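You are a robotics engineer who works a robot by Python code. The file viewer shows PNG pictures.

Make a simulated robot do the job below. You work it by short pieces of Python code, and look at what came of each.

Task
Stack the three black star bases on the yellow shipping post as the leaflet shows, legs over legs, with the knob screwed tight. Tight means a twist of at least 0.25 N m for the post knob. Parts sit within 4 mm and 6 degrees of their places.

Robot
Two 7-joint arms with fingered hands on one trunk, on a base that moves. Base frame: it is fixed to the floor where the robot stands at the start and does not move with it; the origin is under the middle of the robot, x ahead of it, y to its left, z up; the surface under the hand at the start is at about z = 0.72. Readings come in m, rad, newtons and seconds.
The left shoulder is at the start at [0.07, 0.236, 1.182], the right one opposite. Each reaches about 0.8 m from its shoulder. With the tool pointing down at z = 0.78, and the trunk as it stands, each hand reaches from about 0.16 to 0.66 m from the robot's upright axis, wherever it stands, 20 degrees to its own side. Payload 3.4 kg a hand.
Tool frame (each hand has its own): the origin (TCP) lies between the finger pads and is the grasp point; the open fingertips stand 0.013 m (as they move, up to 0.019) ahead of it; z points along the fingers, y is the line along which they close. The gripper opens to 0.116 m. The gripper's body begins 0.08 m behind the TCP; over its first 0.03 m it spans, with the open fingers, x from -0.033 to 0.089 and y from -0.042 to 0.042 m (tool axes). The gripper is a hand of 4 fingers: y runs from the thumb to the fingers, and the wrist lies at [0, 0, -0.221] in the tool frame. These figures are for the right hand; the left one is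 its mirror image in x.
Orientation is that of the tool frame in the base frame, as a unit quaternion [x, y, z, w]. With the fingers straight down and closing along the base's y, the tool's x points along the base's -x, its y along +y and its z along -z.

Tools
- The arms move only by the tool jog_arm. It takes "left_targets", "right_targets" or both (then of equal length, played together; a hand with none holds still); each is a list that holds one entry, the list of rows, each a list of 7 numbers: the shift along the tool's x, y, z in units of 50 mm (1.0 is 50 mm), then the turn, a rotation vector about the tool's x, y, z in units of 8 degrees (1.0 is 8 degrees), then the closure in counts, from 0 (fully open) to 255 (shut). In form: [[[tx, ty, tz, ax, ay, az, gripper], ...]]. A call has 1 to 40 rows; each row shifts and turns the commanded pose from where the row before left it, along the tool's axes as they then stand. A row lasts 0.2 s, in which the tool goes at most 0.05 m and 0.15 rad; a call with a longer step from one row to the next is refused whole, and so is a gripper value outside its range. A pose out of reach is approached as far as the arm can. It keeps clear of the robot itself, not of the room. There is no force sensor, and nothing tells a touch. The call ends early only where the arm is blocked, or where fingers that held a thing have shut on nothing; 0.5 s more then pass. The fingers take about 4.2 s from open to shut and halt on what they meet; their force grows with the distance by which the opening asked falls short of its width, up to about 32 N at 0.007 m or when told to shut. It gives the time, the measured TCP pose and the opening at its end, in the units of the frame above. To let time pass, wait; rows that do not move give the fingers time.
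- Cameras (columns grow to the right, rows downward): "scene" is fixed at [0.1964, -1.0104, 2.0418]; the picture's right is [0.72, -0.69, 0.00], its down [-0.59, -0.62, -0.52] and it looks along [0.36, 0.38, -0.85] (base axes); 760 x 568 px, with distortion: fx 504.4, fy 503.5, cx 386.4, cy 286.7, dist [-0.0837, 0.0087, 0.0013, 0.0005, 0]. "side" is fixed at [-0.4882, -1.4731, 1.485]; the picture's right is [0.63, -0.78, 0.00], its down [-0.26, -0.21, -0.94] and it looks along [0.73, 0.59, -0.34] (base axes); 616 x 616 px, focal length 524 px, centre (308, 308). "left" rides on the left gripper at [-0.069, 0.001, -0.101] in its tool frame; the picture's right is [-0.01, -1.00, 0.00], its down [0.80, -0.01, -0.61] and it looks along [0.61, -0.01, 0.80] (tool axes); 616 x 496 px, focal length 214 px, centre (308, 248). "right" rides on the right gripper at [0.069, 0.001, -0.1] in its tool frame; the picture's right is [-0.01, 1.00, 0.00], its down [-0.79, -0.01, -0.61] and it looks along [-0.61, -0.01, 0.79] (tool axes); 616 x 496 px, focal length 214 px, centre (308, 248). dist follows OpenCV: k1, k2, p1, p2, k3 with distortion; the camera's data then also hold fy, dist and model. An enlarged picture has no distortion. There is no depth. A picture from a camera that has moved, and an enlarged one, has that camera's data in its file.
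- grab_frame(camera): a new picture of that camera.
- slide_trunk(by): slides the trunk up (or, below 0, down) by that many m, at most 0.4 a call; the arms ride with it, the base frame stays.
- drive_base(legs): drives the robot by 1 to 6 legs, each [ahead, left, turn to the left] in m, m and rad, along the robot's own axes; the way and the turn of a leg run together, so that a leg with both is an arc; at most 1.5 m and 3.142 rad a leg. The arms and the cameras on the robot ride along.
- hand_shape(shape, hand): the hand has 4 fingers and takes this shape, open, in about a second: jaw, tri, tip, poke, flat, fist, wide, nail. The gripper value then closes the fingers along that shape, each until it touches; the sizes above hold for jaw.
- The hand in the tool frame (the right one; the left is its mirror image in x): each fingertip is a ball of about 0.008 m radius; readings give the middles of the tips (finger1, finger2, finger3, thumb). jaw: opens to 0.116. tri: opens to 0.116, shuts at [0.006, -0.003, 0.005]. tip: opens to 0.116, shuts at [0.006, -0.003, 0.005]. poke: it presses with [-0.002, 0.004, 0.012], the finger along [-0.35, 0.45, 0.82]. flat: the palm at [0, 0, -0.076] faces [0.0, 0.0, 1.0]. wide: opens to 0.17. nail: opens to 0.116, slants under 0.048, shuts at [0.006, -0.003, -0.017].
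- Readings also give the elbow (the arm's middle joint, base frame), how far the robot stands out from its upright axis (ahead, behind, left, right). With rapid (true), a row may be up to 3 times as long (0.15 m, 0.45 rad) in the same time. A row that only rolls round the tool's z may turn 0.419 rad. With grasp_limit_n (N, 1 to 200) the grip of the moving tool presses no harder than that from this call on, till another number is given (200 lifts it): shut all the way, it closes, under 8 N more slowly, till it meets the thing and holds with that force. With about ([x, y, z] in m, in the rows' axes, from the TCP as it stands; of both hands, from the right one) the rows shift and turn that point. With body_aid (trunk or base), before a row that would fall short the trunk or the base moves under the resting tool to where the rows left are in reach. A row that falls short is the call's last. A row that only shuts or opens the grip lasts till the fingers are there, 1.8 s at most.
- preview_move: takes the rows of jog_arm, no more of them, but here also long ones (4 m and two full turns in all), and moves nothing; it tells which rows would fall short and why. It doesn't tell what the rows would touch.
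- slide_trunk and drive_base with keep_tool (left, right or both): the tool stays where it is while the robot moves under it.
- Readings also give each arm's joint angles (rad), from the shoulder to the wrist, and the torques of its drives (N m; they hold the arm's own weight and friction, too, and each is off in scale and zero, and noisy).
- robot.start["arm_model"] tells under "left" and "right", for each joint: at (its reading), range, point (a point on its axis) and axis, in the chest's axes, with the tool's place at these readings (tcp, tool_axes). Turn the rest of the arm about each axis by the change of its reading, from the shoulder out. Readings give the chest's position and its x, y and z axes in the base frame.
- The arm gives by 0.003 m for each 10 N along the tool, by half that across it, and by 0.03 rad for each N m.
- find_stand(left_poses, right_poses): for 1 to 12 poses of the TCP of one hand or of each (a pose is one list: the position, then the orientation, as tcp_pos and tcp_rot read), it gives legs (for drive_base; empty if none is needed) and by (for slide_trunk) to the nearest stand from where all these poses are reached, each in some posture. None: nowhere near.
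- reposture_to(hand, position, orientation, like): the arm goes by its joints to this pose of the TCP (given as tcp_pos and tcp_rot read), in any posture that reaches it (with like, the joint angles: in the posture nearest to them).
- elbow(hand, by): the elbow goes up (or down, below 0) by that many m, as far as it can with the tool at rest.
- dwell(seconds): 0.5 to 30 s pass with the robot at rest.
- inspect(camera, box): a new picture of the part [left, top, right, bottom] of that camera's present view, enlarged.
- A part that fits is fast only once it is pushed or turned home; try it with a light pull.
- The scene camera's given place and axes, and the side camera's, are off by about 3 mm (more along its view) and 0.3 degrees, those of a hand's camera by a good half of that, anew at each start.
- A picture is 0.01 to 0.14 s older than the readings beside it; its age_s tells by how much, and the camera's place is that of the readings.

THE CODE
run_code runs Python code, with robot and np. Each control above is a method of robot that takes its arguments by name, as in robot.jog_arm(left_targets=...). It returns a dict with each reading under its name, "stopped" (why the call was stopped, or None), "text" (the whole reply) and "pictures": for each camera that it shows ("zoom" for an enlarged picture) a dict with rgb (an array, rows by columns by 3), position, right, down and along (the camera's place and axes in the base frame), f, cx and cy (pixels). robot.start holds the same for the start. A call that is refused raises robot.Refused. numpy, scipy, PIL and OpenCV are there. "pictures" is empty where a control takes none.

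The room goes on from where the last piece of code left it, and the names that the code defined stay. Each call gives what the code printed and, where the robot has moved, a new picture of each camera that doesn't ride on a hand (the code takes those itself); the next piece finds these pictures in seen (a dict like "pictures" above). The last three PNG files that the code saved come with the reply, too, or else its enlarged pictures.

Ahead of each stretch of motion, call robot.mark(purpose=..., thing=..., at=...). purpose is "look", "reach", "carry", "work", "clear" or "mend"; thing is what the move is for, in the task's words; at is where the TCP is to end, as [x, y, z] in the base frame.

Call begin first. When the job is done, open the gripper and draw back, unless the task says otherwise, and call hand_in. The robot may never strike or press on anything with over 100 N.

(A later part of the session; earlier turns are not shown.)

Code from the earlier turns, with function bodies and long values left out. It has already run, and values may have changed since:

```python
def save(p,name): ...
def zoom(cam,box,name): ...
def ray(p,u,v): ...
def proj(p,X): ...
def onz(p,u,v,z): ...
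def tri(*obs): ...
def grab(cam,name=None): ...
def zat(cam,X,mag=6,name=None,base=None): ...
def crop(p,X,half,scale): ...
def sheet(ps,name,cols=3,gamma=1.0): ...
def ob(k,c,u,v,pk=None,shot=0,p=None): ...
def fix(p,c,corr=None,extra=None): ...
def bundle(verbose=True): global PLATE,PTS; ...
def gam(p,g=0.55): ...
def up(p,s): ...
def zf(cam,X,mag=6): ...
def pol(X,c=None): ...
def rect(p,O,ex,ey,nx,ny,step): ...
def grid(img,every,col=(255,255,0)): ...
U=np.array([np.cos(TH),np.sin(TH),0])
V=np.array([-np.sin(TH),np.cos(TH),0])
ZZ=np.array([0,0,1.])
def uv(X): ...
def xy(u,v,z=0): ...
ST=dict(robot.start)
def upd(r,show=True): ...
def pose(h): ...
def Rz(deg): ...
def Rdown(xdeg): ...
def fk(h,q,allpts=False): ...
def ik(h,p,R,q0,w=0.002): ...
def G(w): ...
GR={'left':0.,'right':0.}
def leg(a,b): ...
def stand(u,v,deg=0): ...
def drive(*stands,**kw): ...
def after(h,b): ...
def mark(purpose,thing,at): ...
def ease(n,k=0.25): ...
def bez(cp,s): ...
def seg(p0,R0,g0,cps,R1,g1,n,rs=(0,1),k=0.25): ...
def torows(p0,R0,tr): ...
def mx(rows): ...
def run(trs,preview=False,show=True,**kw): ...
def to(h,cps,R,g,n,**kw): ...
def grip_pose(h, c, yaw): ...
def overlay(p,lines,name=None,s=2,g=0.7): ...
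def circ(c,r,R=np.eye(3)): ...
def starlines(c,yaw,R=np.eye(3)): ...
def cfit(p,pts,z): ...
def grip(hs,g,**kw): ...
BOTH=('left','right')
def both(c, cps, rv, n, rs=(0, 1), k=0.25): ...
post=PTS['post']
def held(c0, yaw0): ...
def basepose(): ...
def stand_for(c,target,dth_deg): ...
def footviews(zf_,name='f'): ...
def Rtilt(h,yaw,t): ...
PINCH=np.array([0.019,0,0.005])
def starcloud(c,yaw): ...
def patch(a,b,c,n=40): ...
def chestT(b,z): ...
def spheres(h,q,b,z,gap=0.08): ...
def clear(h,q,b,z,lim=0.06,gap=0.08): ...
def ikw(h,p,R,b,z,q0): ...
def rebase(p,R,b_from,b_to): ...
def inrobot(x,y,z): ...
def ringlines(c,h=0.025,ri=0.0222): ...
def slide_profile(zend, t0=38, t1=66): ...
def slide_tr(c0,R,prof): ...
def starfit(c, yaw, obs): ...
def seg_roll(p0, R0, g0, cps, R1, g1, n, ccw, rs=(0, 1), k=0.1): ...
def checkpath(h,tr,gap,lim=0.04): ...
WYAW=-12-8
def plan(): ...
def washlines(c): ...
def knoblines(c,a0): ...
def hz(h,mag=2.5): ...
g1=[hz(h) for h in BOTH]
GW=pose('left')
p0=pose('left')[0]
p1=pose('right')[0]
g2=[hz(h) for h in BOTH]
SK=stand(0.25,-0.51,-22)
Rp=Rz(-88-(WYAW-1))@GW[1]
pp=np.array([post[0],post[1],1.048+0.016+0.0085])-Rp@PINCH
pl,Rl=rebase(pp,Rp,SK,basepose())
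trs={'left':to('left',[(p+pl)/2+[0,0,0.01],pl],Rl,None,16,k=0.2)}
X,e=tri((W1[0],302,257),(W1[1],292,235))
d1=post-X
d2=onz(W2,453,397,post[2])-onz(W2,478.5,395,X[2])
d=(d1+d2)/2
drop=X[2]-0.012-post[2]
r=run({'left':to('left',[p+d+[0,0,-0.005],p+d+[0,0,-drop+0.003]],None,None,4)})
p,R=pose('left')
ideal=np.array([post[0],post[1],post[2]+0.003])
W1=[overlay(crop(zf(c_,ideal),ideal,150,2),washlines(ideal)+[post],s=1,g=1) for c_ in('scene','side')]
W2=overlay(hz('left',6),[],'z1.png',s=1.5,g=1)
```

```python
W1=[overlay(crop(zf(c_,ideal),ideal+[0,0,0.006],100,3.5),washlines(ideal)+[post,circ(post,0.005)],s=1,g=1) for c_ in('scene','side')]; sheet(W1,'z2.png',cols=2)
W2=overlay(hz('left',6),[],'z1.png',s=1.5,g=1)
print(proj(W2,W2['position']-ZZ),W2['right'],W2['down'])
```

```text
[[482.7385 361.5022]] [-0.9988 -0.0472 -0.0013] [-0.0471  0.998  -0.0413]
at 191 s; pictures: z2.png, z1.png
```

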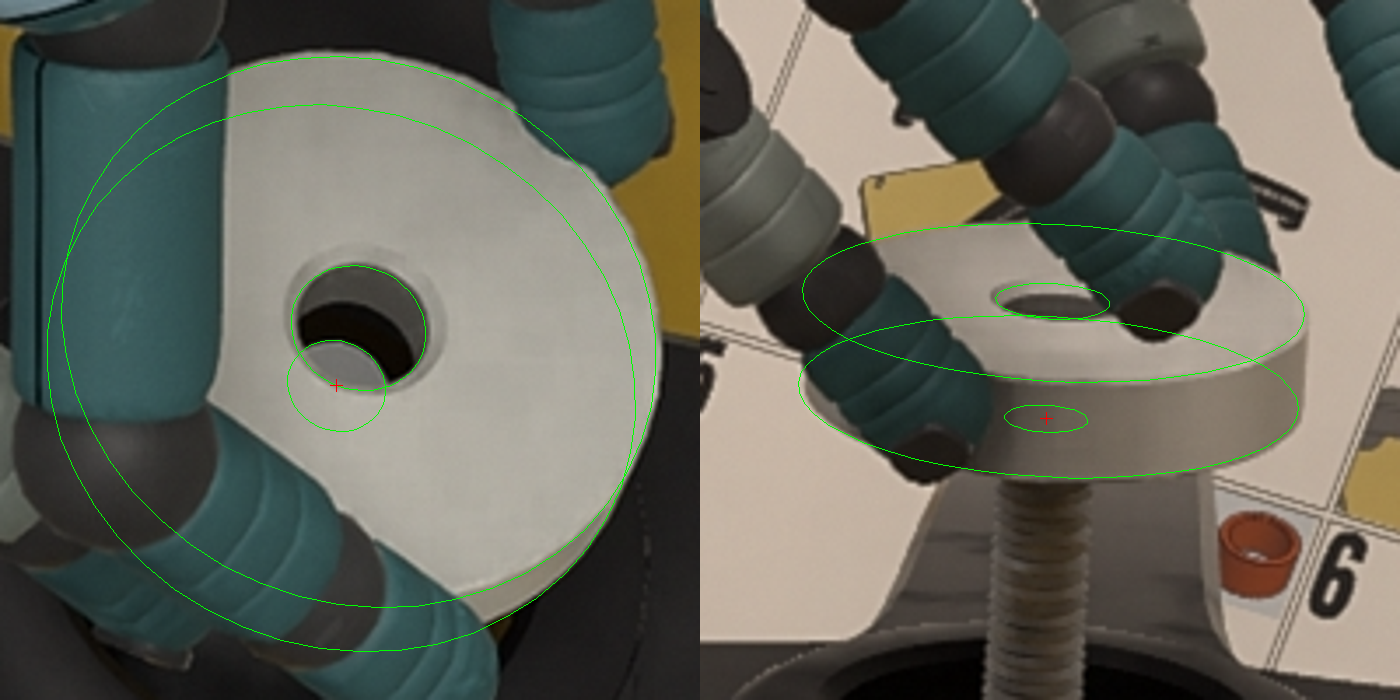

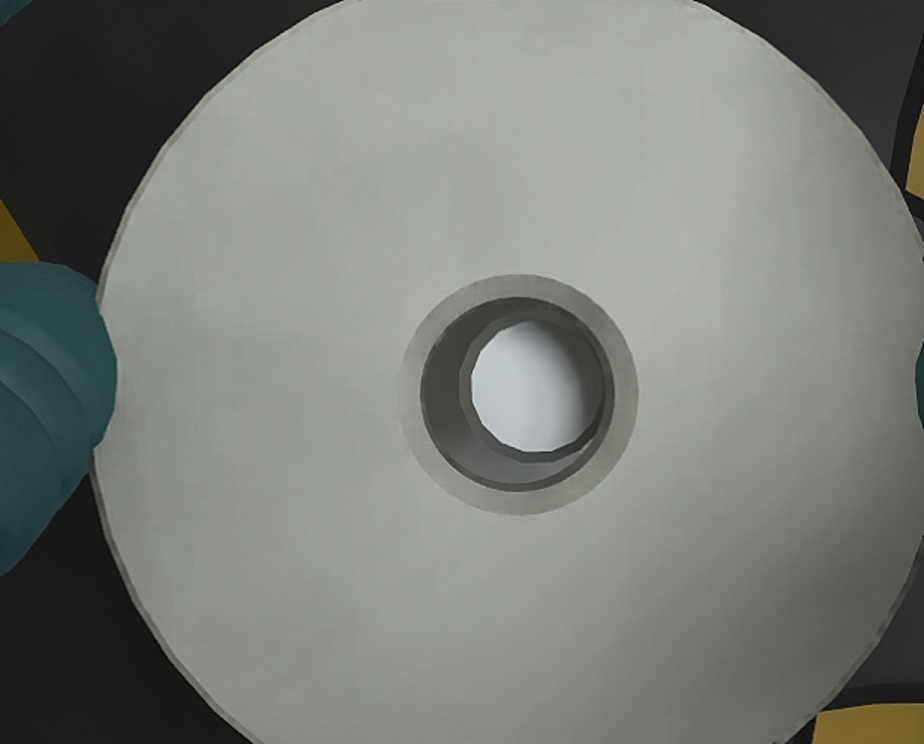

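```python
p,R=pose('left'); d=np.array([-0.0014,-0.0002,0])
r=run({'left':[(p+d+[0,0,-z],R,GR['left']) for z in(0.001,0.004,0.008,0.015,0.024,0.032,0.038,0.0412)]})
ideal=np.array([post[0],post[1],1.0088])
W1=[overlay(crop(zf(c_,ideal),ideal+[0,0,0.006],140,2.5),washlines(ideal)+[post,circ(post,0.005)],s=1,g=1) for c_ in('scene','side')]; sheet(W1,'z2.png',cols=2)
```

```text
left 8 rows max (0.009, 0.0)
t 193.7 stopped None base [0.1732, -0.5438, -0.528] chest [0.1775, -0.5434, 1.3904]
  left [ 0.6134 -0.851   1.0332] x [-0.0288  0.7689 -0.6387] z [ 0.0284 -0.638  -0.7695] gap 0.0521 
    q [ 1.203  0.438 -1.679  1.522  1.073 -0.618  1.812] tau [12.72 -0.5   7.63  2.5  -0.09  0.36  0.01] elb [ 0.6081 -0.4134  1.2937]
  right [ 0.4031 -0.7498  1.0785] x [-0.1031  0.9947  0.0001] z [-0.0028 -0.0001 -1.    ] gap 0.0356 
    q [ 1.45   0.59  -1.792  2.257 -1.833  1.417 -2.073] tau [ 9.24 -0.52  4.12  1.61  0.02 -0.06 -0.02] elb [ 0.2597 -1.0119  1.3577]
at 194 s; pictures: scene, side, z2.png
```

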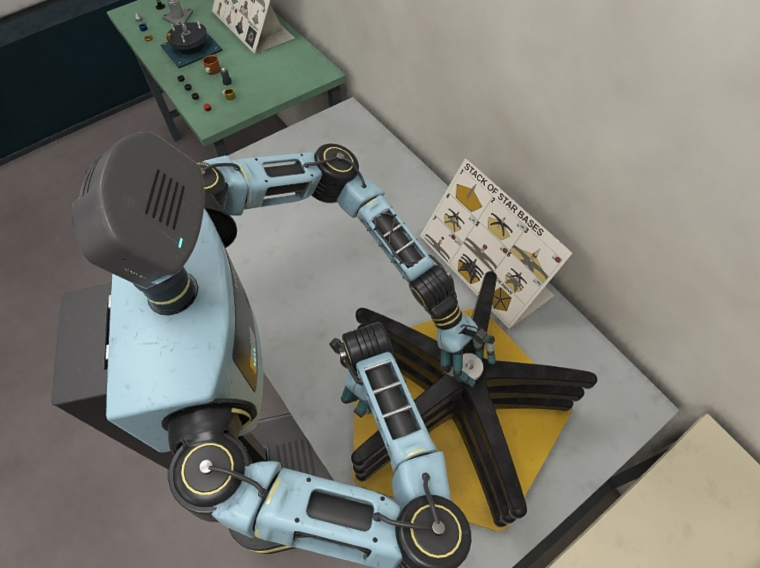

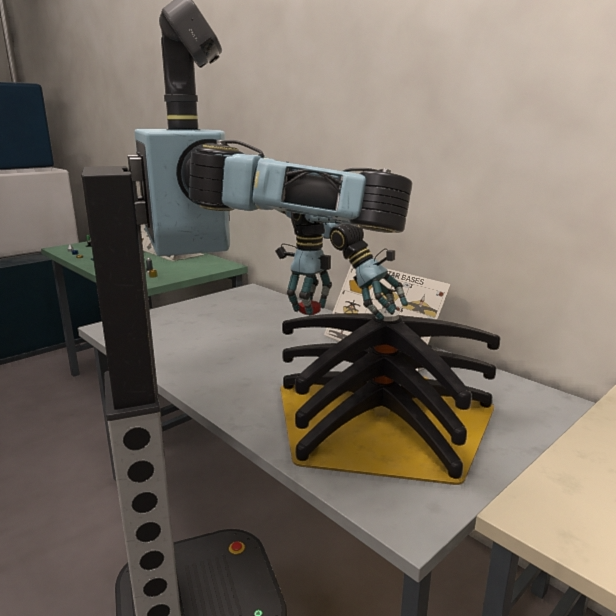

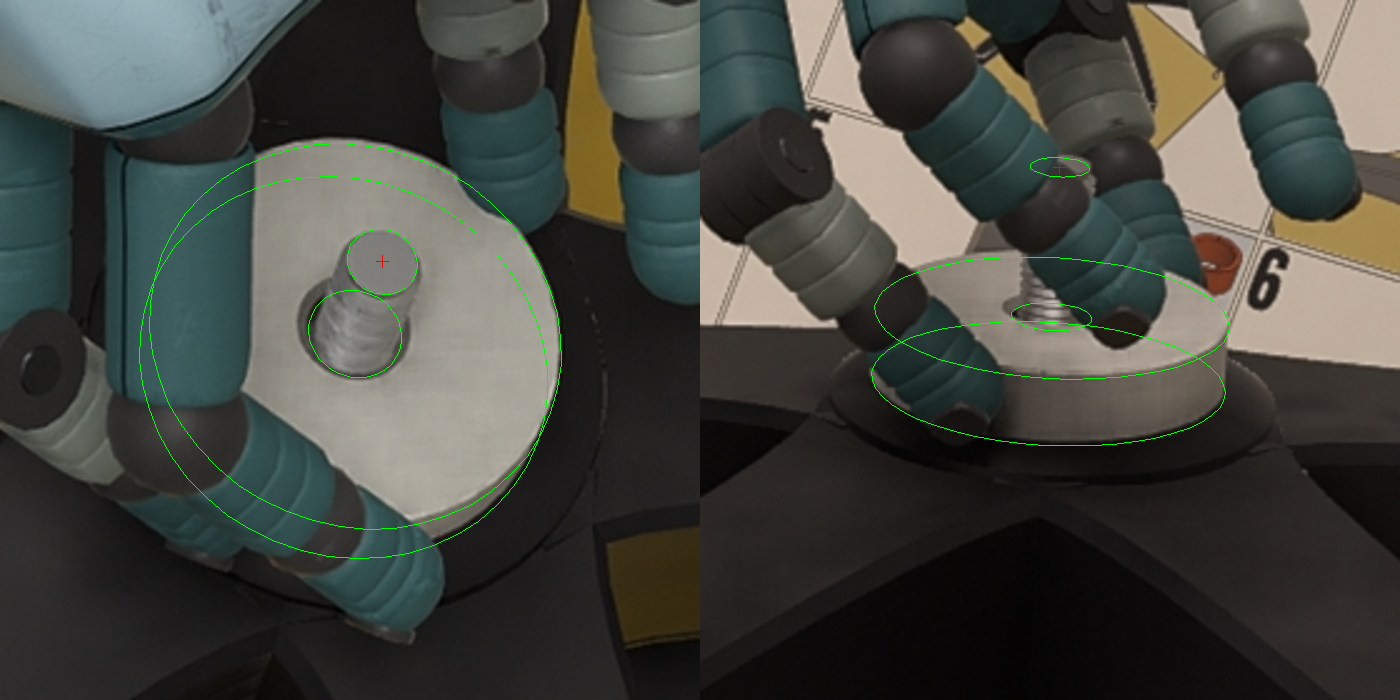

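```python
p,R=pose('left'); dirn=np.array([np.cos(np.radians(-88)),np.sin(np.radians(-88)),0])
pl=np.array([post[0],post[1],1.09])-0.21*dirn; Rl=Rtilt('left',-88,60)
mark('clear','washer',pl)
r=grip(['left'],G(0.078))
p1,R1=pose('right'); pr=np.array([post[0],post[1],1.074]); Rr=Rdown(96)
l=to('left',[p+[0,0,0.05]-0.03*dirn,pl],Rl,None,9); l+=[l[-1]]*4
rr=[(p1,R1,GR['right'])]*4+to('right',[pr+[0,0,0.008],pr],Rr,None,9)
mark('carry','post knob',pr)
r=run({'left':l,'right':rr})
ideal=np.array([post[0],post[1],pose('right')[0][2]-0.0177])
def knobviews(ideal,a0,name='z2.png'):
    K={}
    for c_ in('scene','side','left','right'):
        X=ideal+[0,0,0.005]
        if c_ in('scene','side'): p=crop(zf(c_,X),X,125,2.4)
        elif c_=='left': p=crop(zf(c_,X),X,240,1.25)
        else: p=crop(zf(c_,X,3),X,240,1.25)
        K[c_]=overlay(p,knoblines(ideal,a0)+[post,circ(post,0.005)],s=1,g=0.8)
    sheet(list(K.values()),name,cols=2); return K
K=knobviews(ideal,6)
```

```text
t 196.1 stopped None base [0.1732, -0.5438, -0.528] chest [0.1775, -0.5434, 1.3904]
  left [ 0.6134 -0.8509  1.0333] x [-0.0288  0.7689 -0.6387] z [ 0.0284 -0.638  -0.7695] gap 0.0779 
    q [ 1.203  0.438 -1.679  1.522  1.073 -0.618  1.812] tau [12.65 -0.61  7.59  2.44 -0.07  0.42 -0.01] elb [ 0.6081 -0.4134  1.2937]
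  right [ 0.4032 -0.7498  1.0785] x [-0.1031  0.9947  0.0001] z [-0.0028 -0.0001 -1.    ] gap 0.0356 
    q [ 1.45   0.59  -1.791  2.257 -1.833  1.417 -2.073] tau [ 9.07 -0.65  4.08  1.82  0.01 -0.06  0.  ] elb [ 0.2597 -1.0119  1.3577]
left 13 rows max (0.0322, 0.048)
right 13 rows max (0.031, 0.0)
t 200.7 stopped None base [0.1732, -0.5438, -0.528] chest [0.179, -0.5409, 1.3926]
  left [ 0.6068 -0.6264  1.0892] x [-0.013   0.4967 -0.8678] z [ 0.0255 -0.8674 -0.4969] gap 0.0781 
    q [ 1.716  1.319 -2.445  2.192  0.977  0.084  1.7  ] tau [ 6.38 -0.77  5.87  2.72  0.02  0.62  0.01] elb [ 0.5584 -0.1893  1.3808]
  right [ 0.6149 -0.837   1.0762] x [-0.1031  0.9947  0.0003] z [-0.0056 -0.0003 -1.    ] gap 0.0368 
    q [ 1.445  0.227 -1.686  1.213 -1.637  1.396 -2.772] tau [13.5  -0.87  4.55  0.81  0.01 -0.02  0.  ] elb [ 0.33   -0.947   1.3538]
at 201 s; pictures: scene, side, z2.png
```

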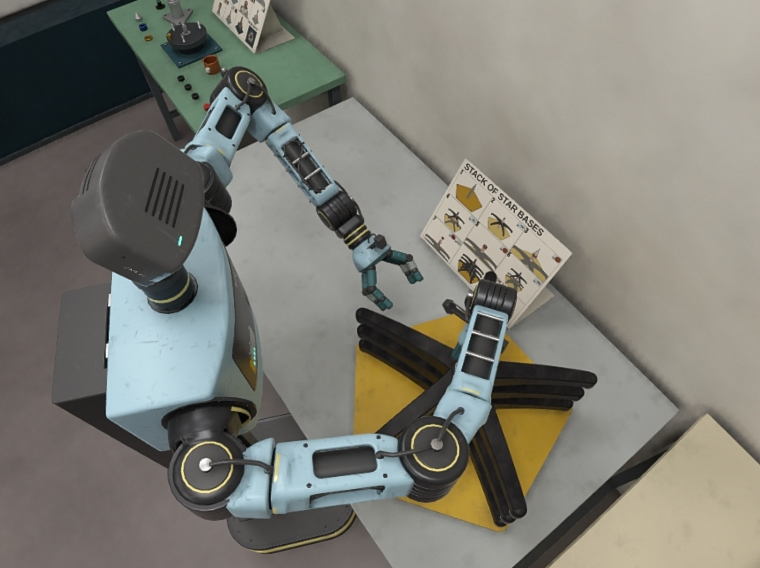

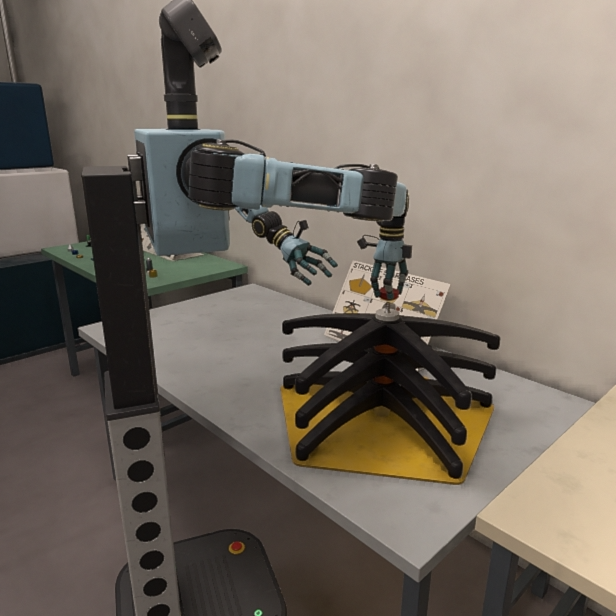

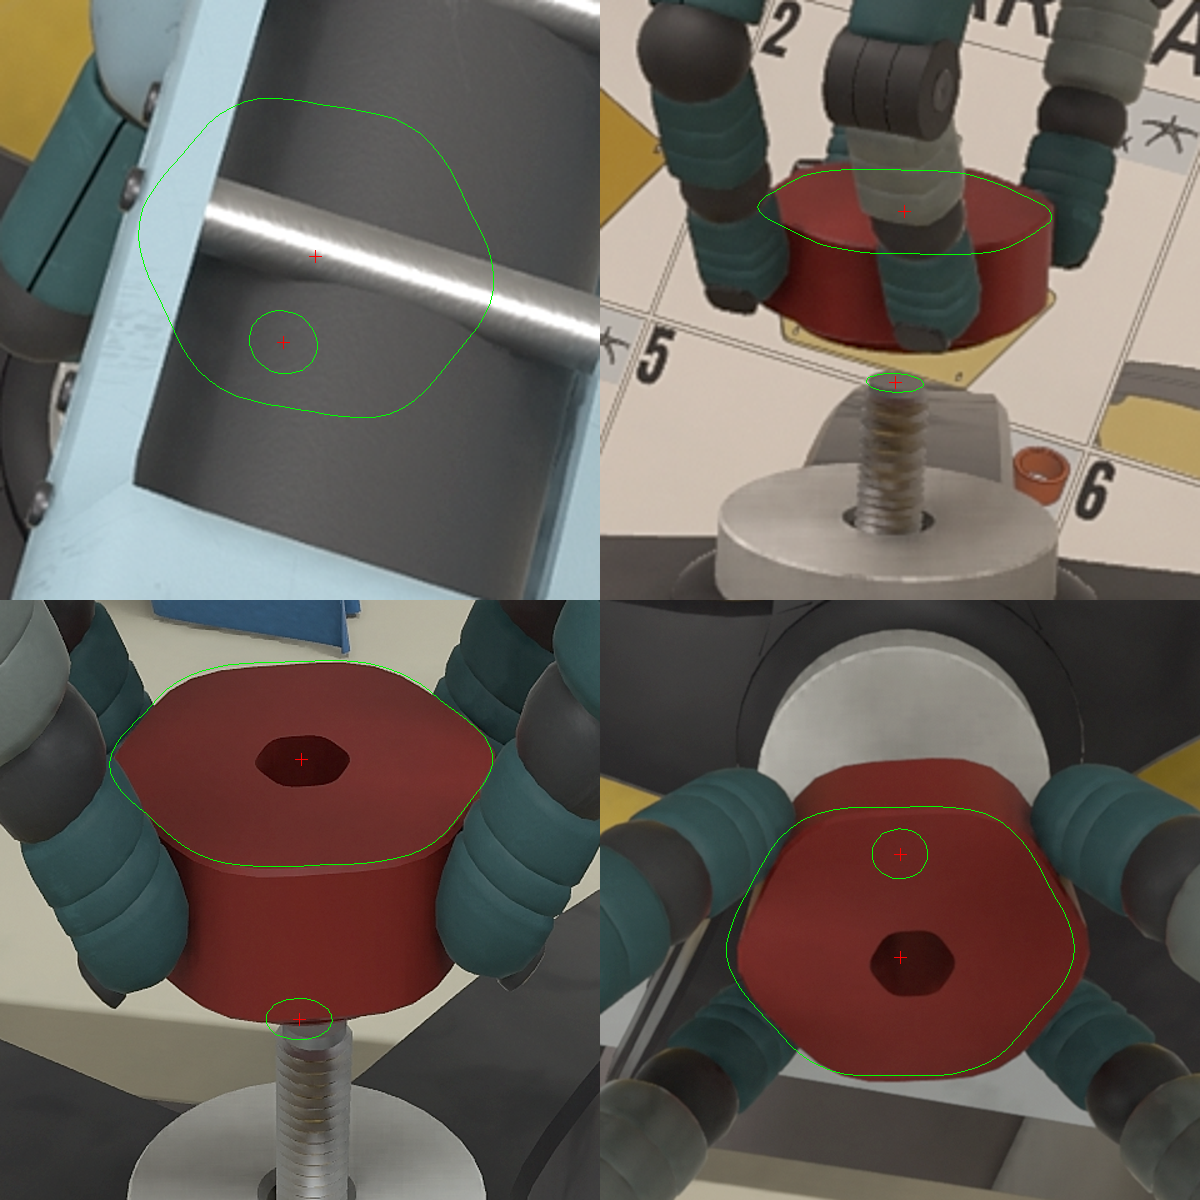

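```python
p,R=pose('right'); d=np.array([-0.0018,-0.0012,0])
r=run({'right':[(p+d*s+[0,0,-z],R,GR['right']) for s,z in((0.6,0.002),(1,0.005),(1,0.008),(1,0.0098))]})
ideal=np.array([post[0],post[1],pose('right')[0][2]-0.0177]); print(ideal,ST['right_fingertips'])
K=knobviews(ideal,6)
```

```text
right 4 rows max (0.0031, 0.0)
t 202.1 stopped None base [0.1732, -0.5438, -0.528] chest [0.1789, -0.5409, 1.3926]
  left [ 0.6068 -0.6264  1.0892] x [-0.0135  0.4963 -0.8681] z [ 0.0274 -0.8676 -0.4964] gap 0.0781 
    q [ 1.716  1.319 -2.445  2.192  0.977  0.084  1.7  ] tau [ 6.52 -1.34  5.86  2.66  0.02  0.62  0.  ] elb [ 0.5584 -0.1893  1.3808]
  right [ 0.6131 -0.8363  1.0646] x [-0.1031  0.9947  0.0003] z [-0.0056 -0.0003 -1.    ] gap 0.0362 
    q [ 1.428  0.229 -1.696  1.21  -1.648  1.377 -2.773] tau [13.35 -0.94  4.34  0.69  0.    0.   -0.01] elb [ 0.3313 -0.9455  1.3481]
[ 0.6142 -0.8366  1.0469] [[0.0189, 0.0239, 0.0043], [-0.0188, 0.0243, 0.0042], [-0.0189, -0.0263, 0.0041], [0.018, -0.024, 0.0043]]
at 202 s; pictures: scene, side, z2.png
```

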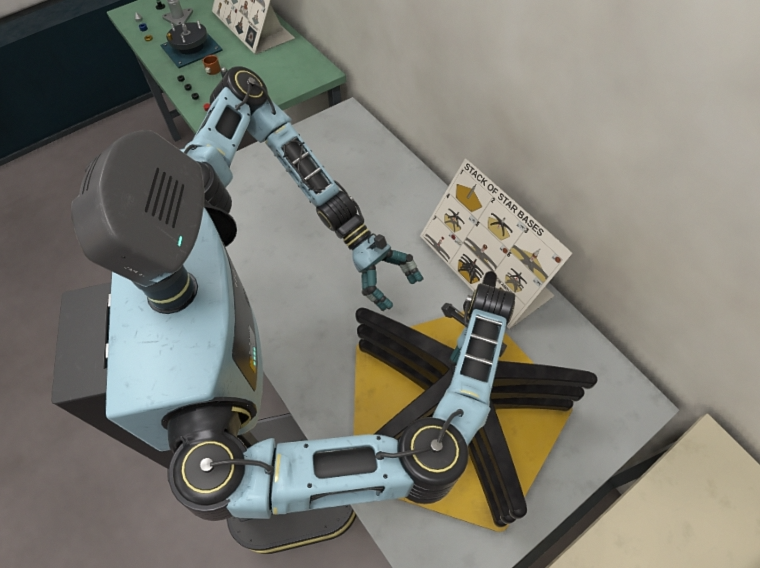

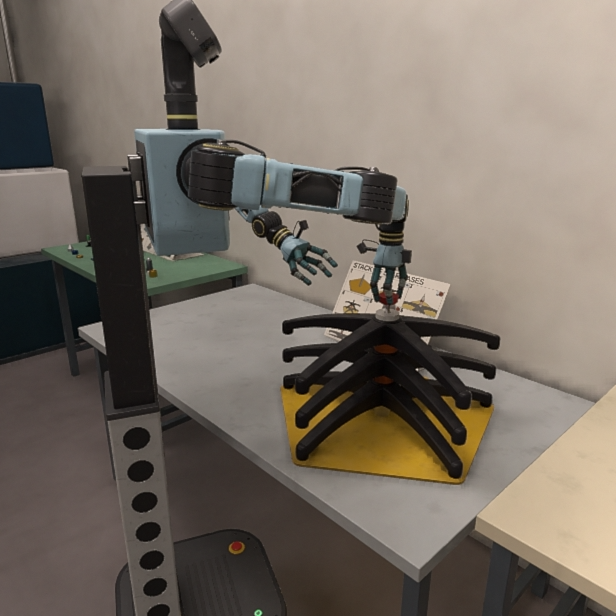

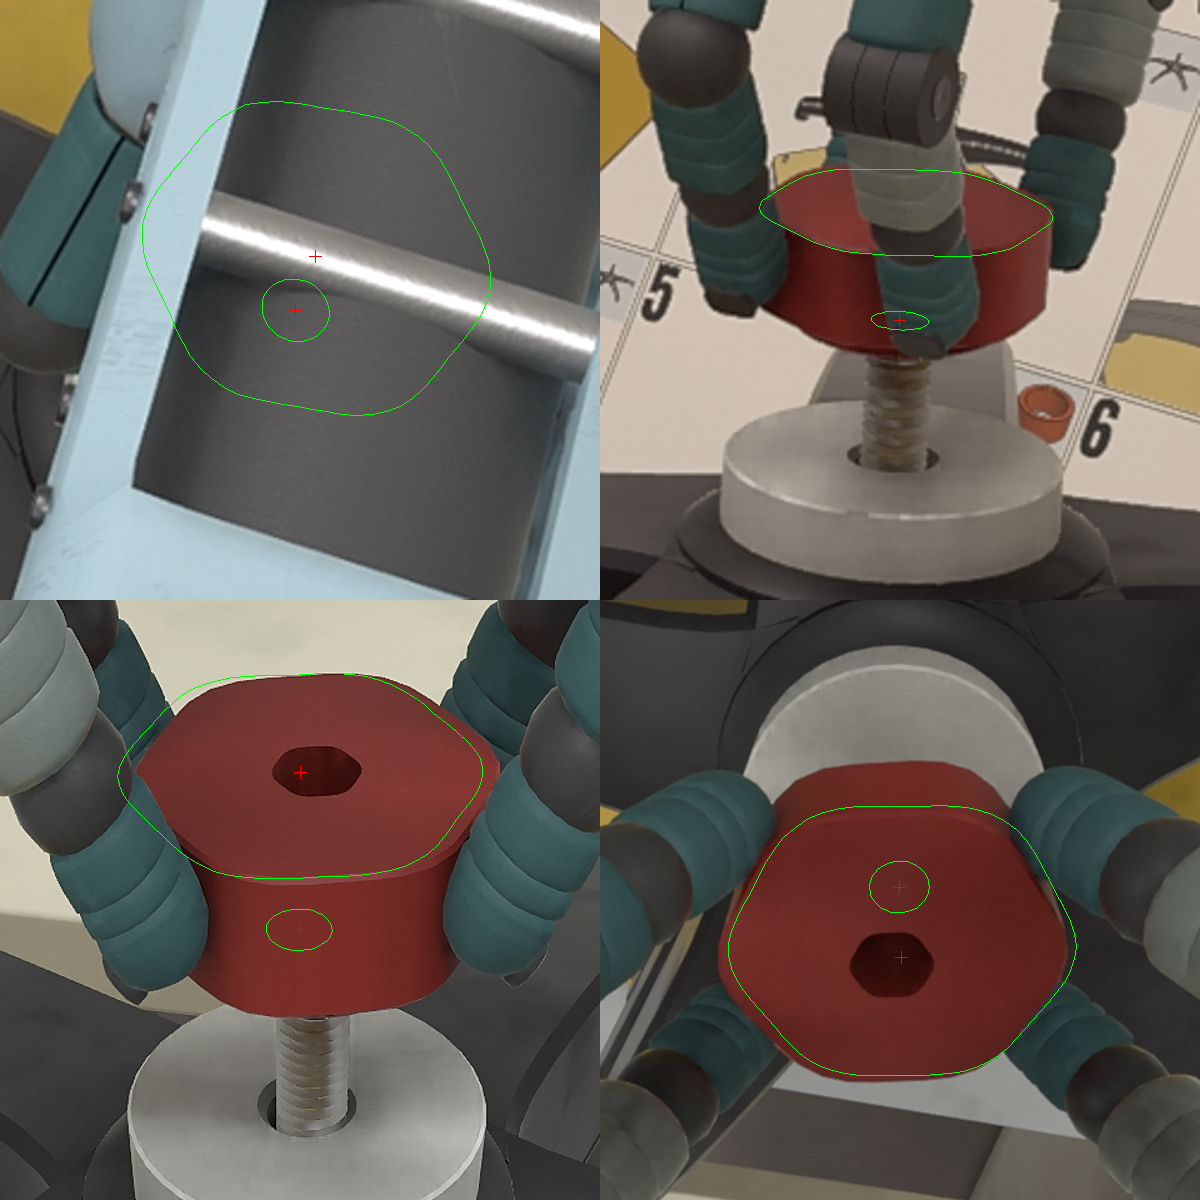

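```python
mark('work','post knob',[post[0],post[1],1.039])
def rollrows(deg,dz,g,n=13):
    return [[0,0,float(dz/n/0.05),0,0,float(deg/n/8),float(g)] for i in range(n)]
def rj(rows,**kw):
    r=robot.jog_arm(right_targets=[rows],**kw); GR['right']=rows[-1][6]; upd(r,False)
    p,R=pose('right')
    print('t',r['t'],r['stopped'],'p',p,'x',round(np.degrees(np.arctan2(R[1,0],R[0,0])),1),'z',R[:2,2],'gap',ST['right_finger_gap'],'q7',ST['right_joint angles'][6],'tau',ST['right_joint torques'])
    return r
def kv(name='z1.png',show=True):
    X=np.array([post[0],post[1],1.043])
    a=crop(zf('side',X),X,110,2.5); b=crop(zf('left',X),X,240,550/480)
    if show: sheet([a,b],name,cols=2,gamma=0.75)
    return [a,b]
v0=kv(show=False)
r=rj([[0,0,0.00125/0.05,0,0,0,GR['right']]]*2)
v1=kv(show=False)
r=rj(rollrows(300,0.0015,GR['right'],16))
v2=kv(show=False); print(ST['right_fingertips'])
sheet([v0[0],v1[0],v2[0],v0[1],v1[1],v2[1]],'z1.png',cols=3,gamma=0.75)
```

```text
t 202.9 None p [ 0.613  -0.8371  1.0627] x 95.9 z [-0.0056 -0.0003] gap 0.0365 q7 -2.777 tau [13.19, -1.56, 4.48, 0.6, 0.02, -0.23, -0.02]
t 206.7 None p [ 0.6124 -0.837   1.0605] x 156.2 z [-0.0039  0.0008] gap 0.0353 q7 2.436 tau [13.39, -1.82, 4.87, 2.2, 0.18, -0.39, 0.0]
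[[0.0189, 0.0239, 0.0043], [-0.0188, 0.0234, 0.0042], [-0.0189, -0.0263, 0.0041], [0.019, -0.0243, 0.0042]]
at 207 s; pictures: scene, side, z1.png
```

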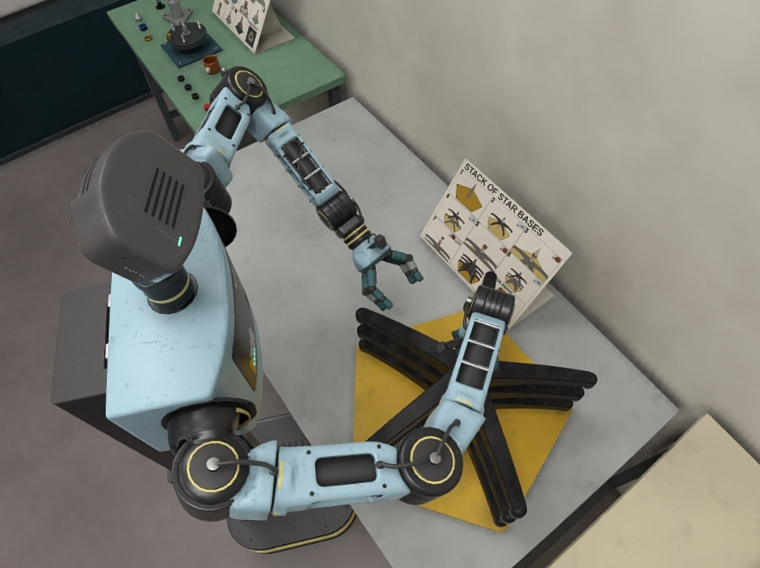

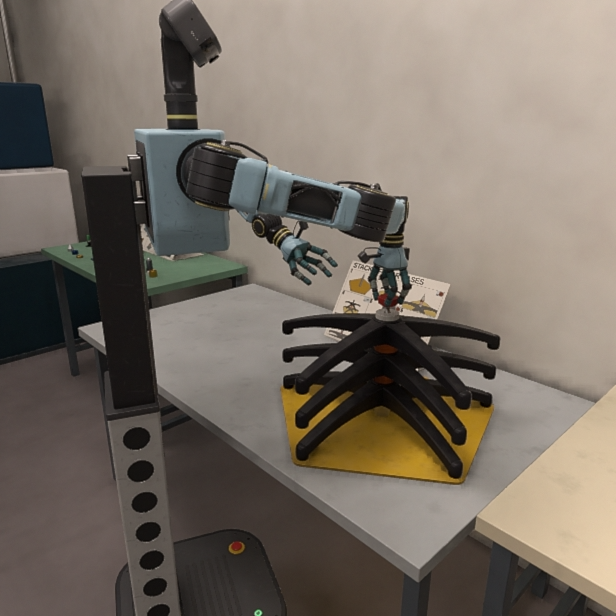

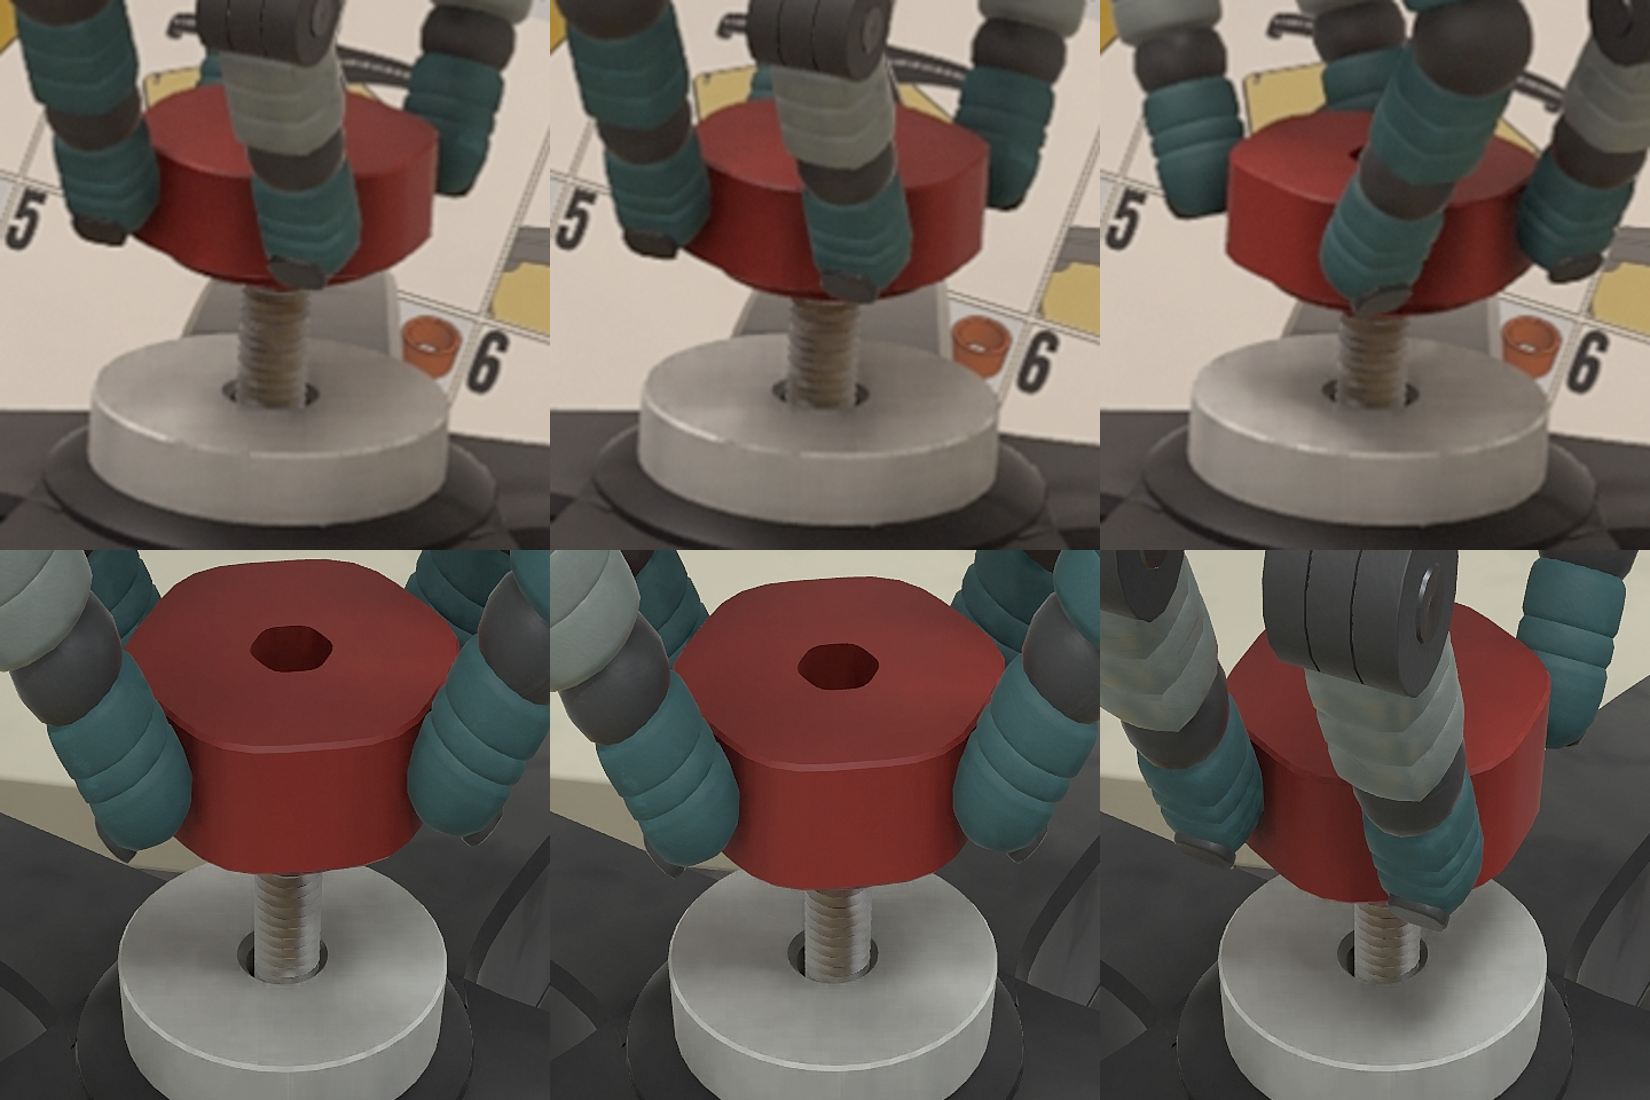

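```python
r=rj([[0,0,0.00125/0.05,0,0,0,GR['right']]]*2)
v3=kv(show=False); print(ST['right_fingertips'])
sheet([v2[0],v3[0],v2[1],v3[1]],'z1.png',cols=2,gamma=0.75)
```

```text
t 207.7 None p [ 0.6127 -0.8376  1.0585] x 156.2 z [-0.0035  0.0028] gap 0.0359 q7 2.435 tau [13.31, -1.8, 4.56, 1.83, -0.01, -0.31, -0.03]
[[0.0189, 0.0239, 0.0043], [-0.0188, 0.025, 0.0035], [-0.0189, -0.0263, 0.0041], [0.019, -0.0243, 0.0042]]
at 208 s; pictures: scene, side, z1.png
```

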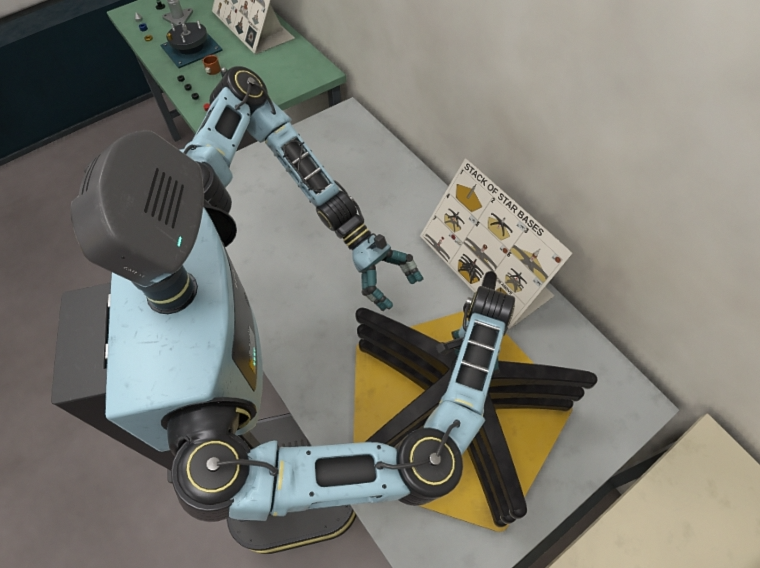

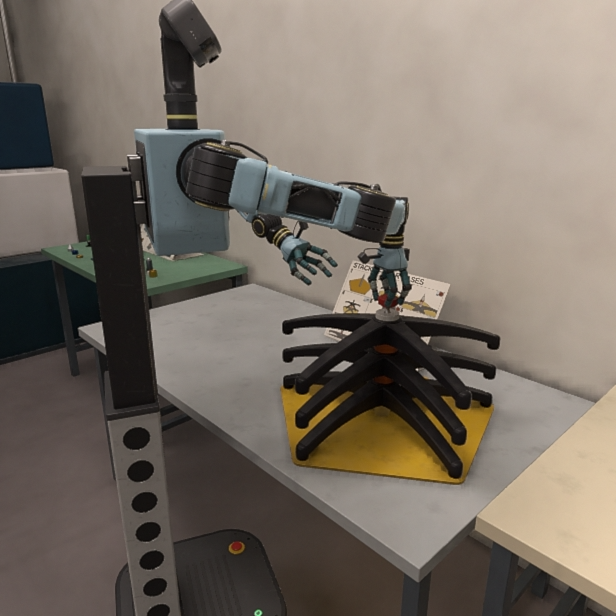

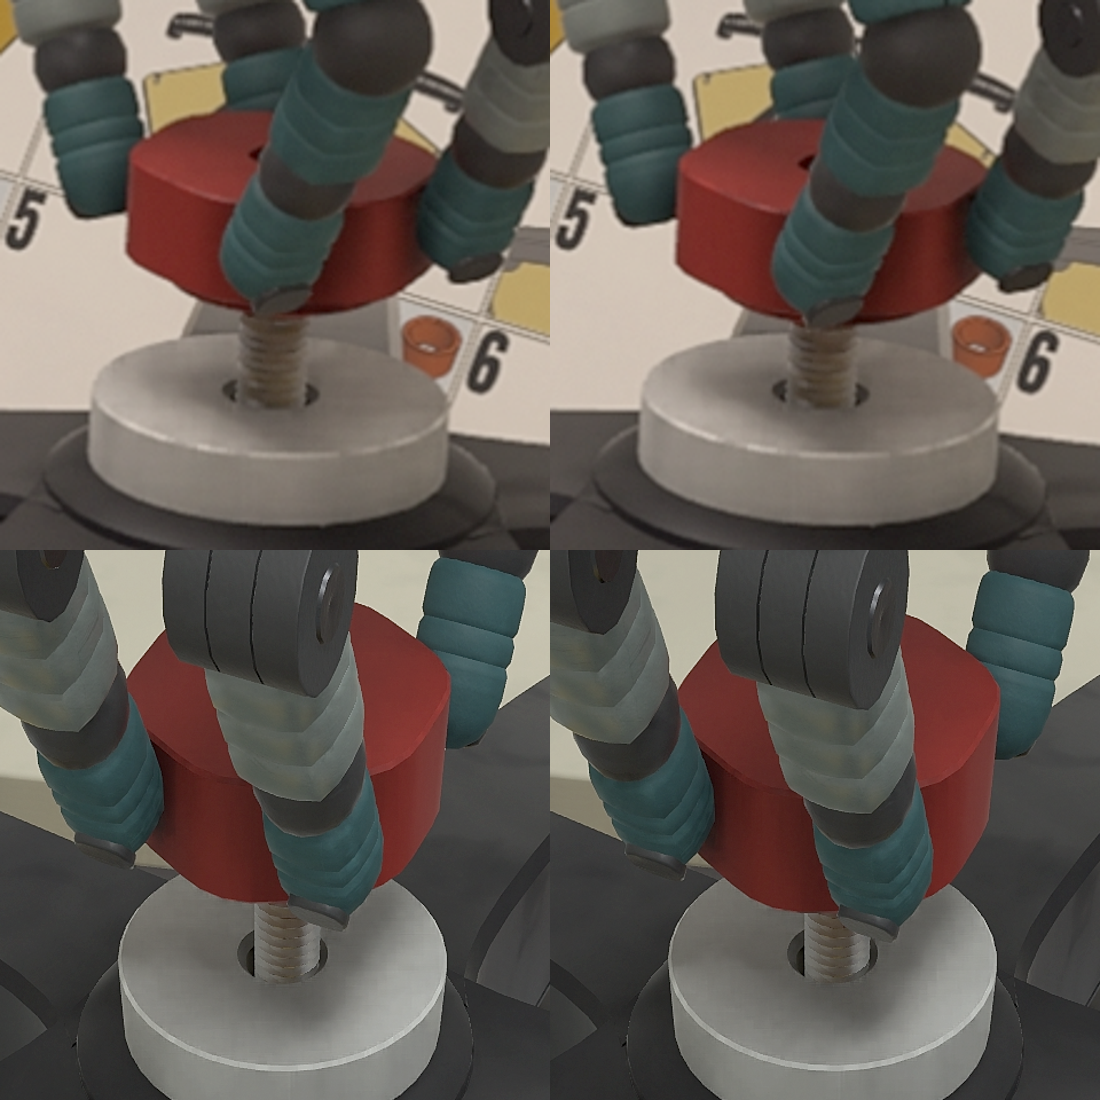

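```python
for i in range(6):
    r=rj([[0,0,0.00175/0.05,0,0,0,GR['right']]]*2)
    if ST['right_joint torques'][0]<12.0 or pose('right')[0][2]<1.041: break
v4=kv(show=False); print(ST['right_fingertips'])
sheet([v3[0],v4[0],v3[1],v4[1]],'z1.png',cols=2,gamma=0.75)
```

```text
t 208.7 None p [ 0.6131 -0.8381  1.056 ] x 156.2 z [-0.0035  0.0028] gap 0.0359 q7 2.433 tau [13.5, -1.24, 4.41, 2.08, 0.04, -0.18, -0.01]
t 209.7 None p [ 0.6116 -0.838   1.052 ] x 156.2 z [-0.0031  0.0047] gap 0.0359 q7 2.431 tau [13.36, -1.77, 4.54, 1.79, 0.01, -0.23, 0.0]
t 210.7 None p [ 0.6126 -0.8374  1.0482] x 156.2 z [-0.0031  0.0047] gap 0.0354 q7 2.428 tau [13.73, -1.37, 4.63, 1.88, -0.08, -0.37, -0.02]
t 211.7 None p [ 0.6125 -0.8373  1.0459] x 156.2 z [-0.0015  0.0024] gap 0.0366 q7 2.428 tau [12.19, -1.89, 3.66, 1.75, 0.05, -0.44, -0.01]
t 212.7 None p [ 0.6125 -0.838   1.046 ] x 156.1 z [-0.0004 -0.002 ] gap 0.0366 q7 2.428 tau [9.15, -1.81, 1.94, 0.93, 0.15, -0.39, -0.07]
[[0.0192, 0.0228, 0.0033], [-0.0193, 0.0241, 0.0043], [-0.0189, -0.0263, 0.0041], [0.019, -0.0243, 0.0042]]
at 213 s; pictures: scene, side, z1.png
```

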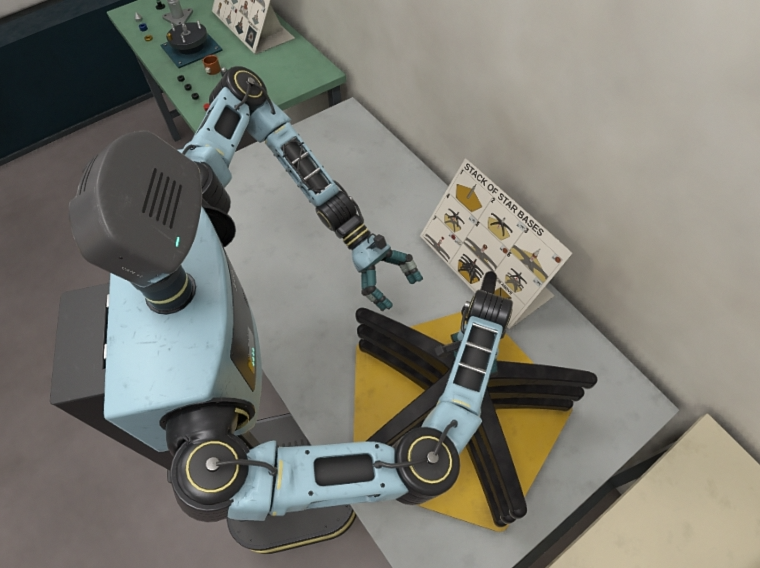

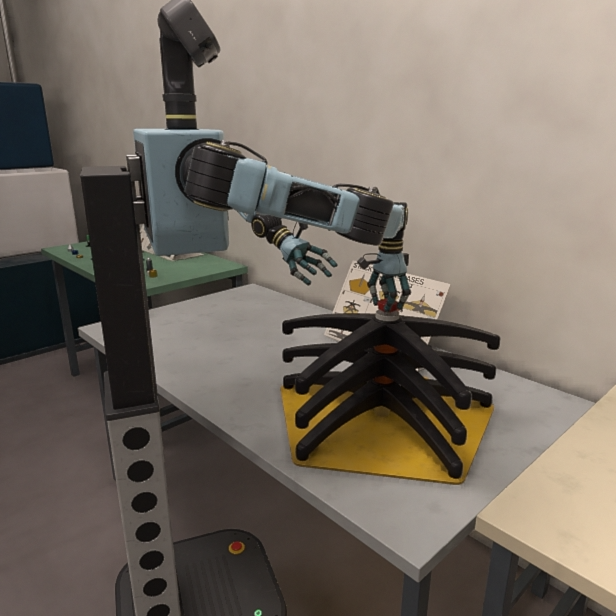

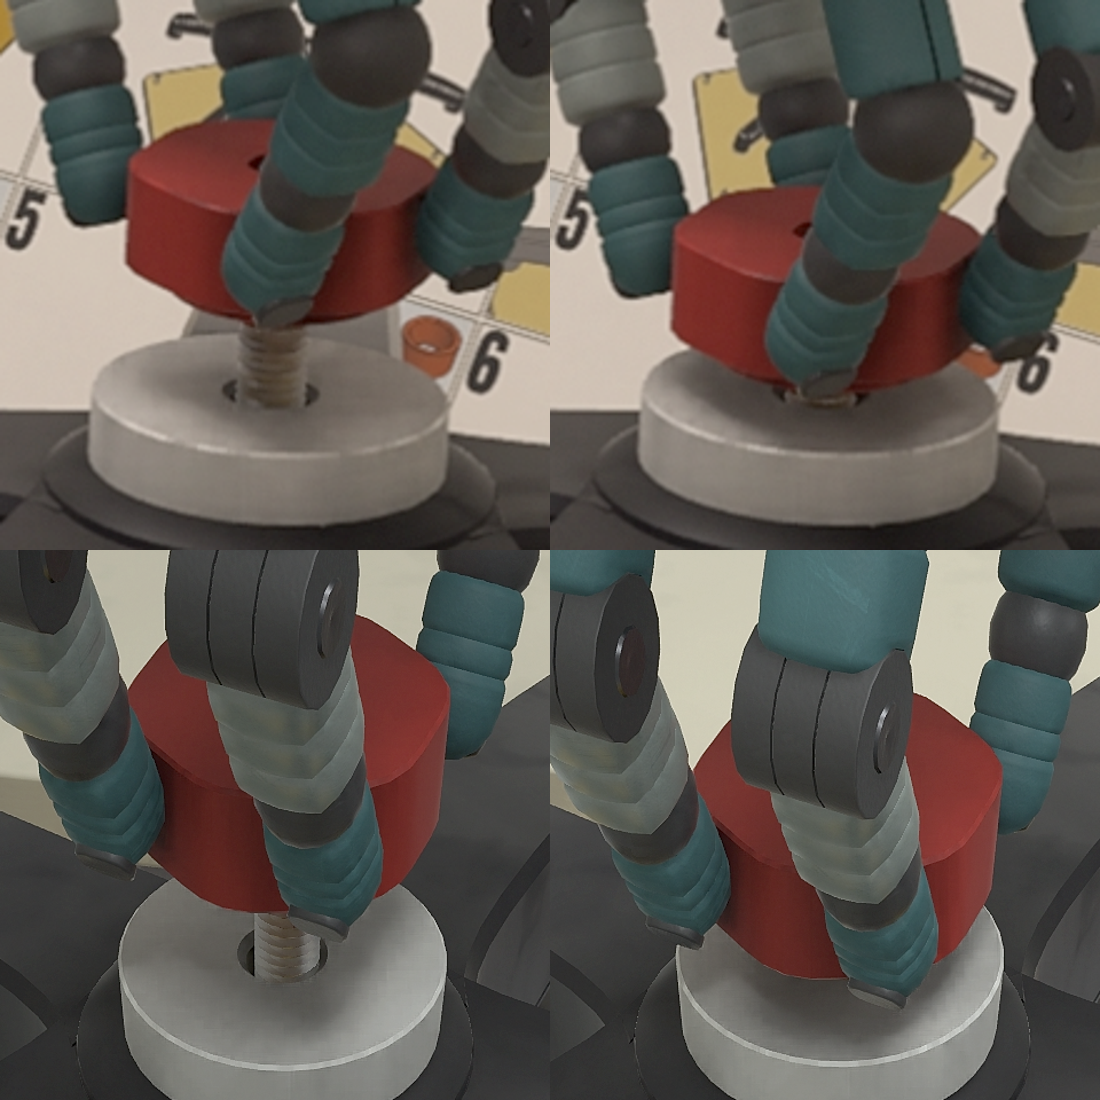

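```python
GO=G(0.052); GC=G(0.026)
def knobtop(v):
    # top-most red pixel and red centroid in the side and left crops
    out=[]
    for p in v:
        a=p['rgb'].astype(int); m=(a[...,0]>1.9*a[...,1])&(a[...,0]>1.9*a[...,2])&(a[...,0]>30)&(a[...,1]<a[...,2]+8)
        m[:,int(0.72*m.shape[1]):]=False
        ys=np.where(m.sum(1)>8)[0]; out.append((int(ys.min()),int(ys.max())))
    return out
r=rj([[0,0,0,0,0,0,GO]]+rollrows(-300,-0.0055,GO))
v5=kv(show=False); print(knobtop(v5))
r=rj([[0,0,0,0,0,0,GC]])
rows=rollrows(300,0.002,GC); rows[0][2]+=0.001/0.05; rows[1][2]+=0.001/0.05
r=rj(rows)
v6=kv(show=False); print(knobtop(v6),ST['right_fingertips'])
sheet([v4[0],v5[0],v6[0],v4[1],v5[1],v6[1]],'z1.png',cols=3,gamma=0.75)
```

```text
t 216.7 None p [ 0.6139 -0.8368  1.0468] x 96.2 z [ 0.0002 -0.0028] gap 0.0522 q7 -2.786 tau [13.58, -1.46, 4.24, 0.88, 0.01, 0.03, -0.05]
[(194, 388), (140, 434)]
t 218.1 None p [ 0.6137 -0.8369  1.0465] x 96.2 z [ 0.0002 -0.0028] gap 0.036 q7 -2.782 tau [14.8, -1.17, 5.26, 1.16, 0.08, -0.17, 0.04]
t 221.3 None p [ 0.6115 -0.8371  1.0442] x 155.6 z [-0.0048 -0.0031] gap 0.0365 q7 2.44 tau [12.29, -1.94, 4.14, 1.03, -0.23, -0.63, 0.06]
[(196, 396), (165, 445)] [[0.0188, 0.024, 0.0037], [-0.0183, 0.0247, 0.0036], [-0.019, -0.0267, 0.0048], [0.0194, -0.0233, 0.0045]]
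at 221 s; pictures: scene, side, z1.png
```

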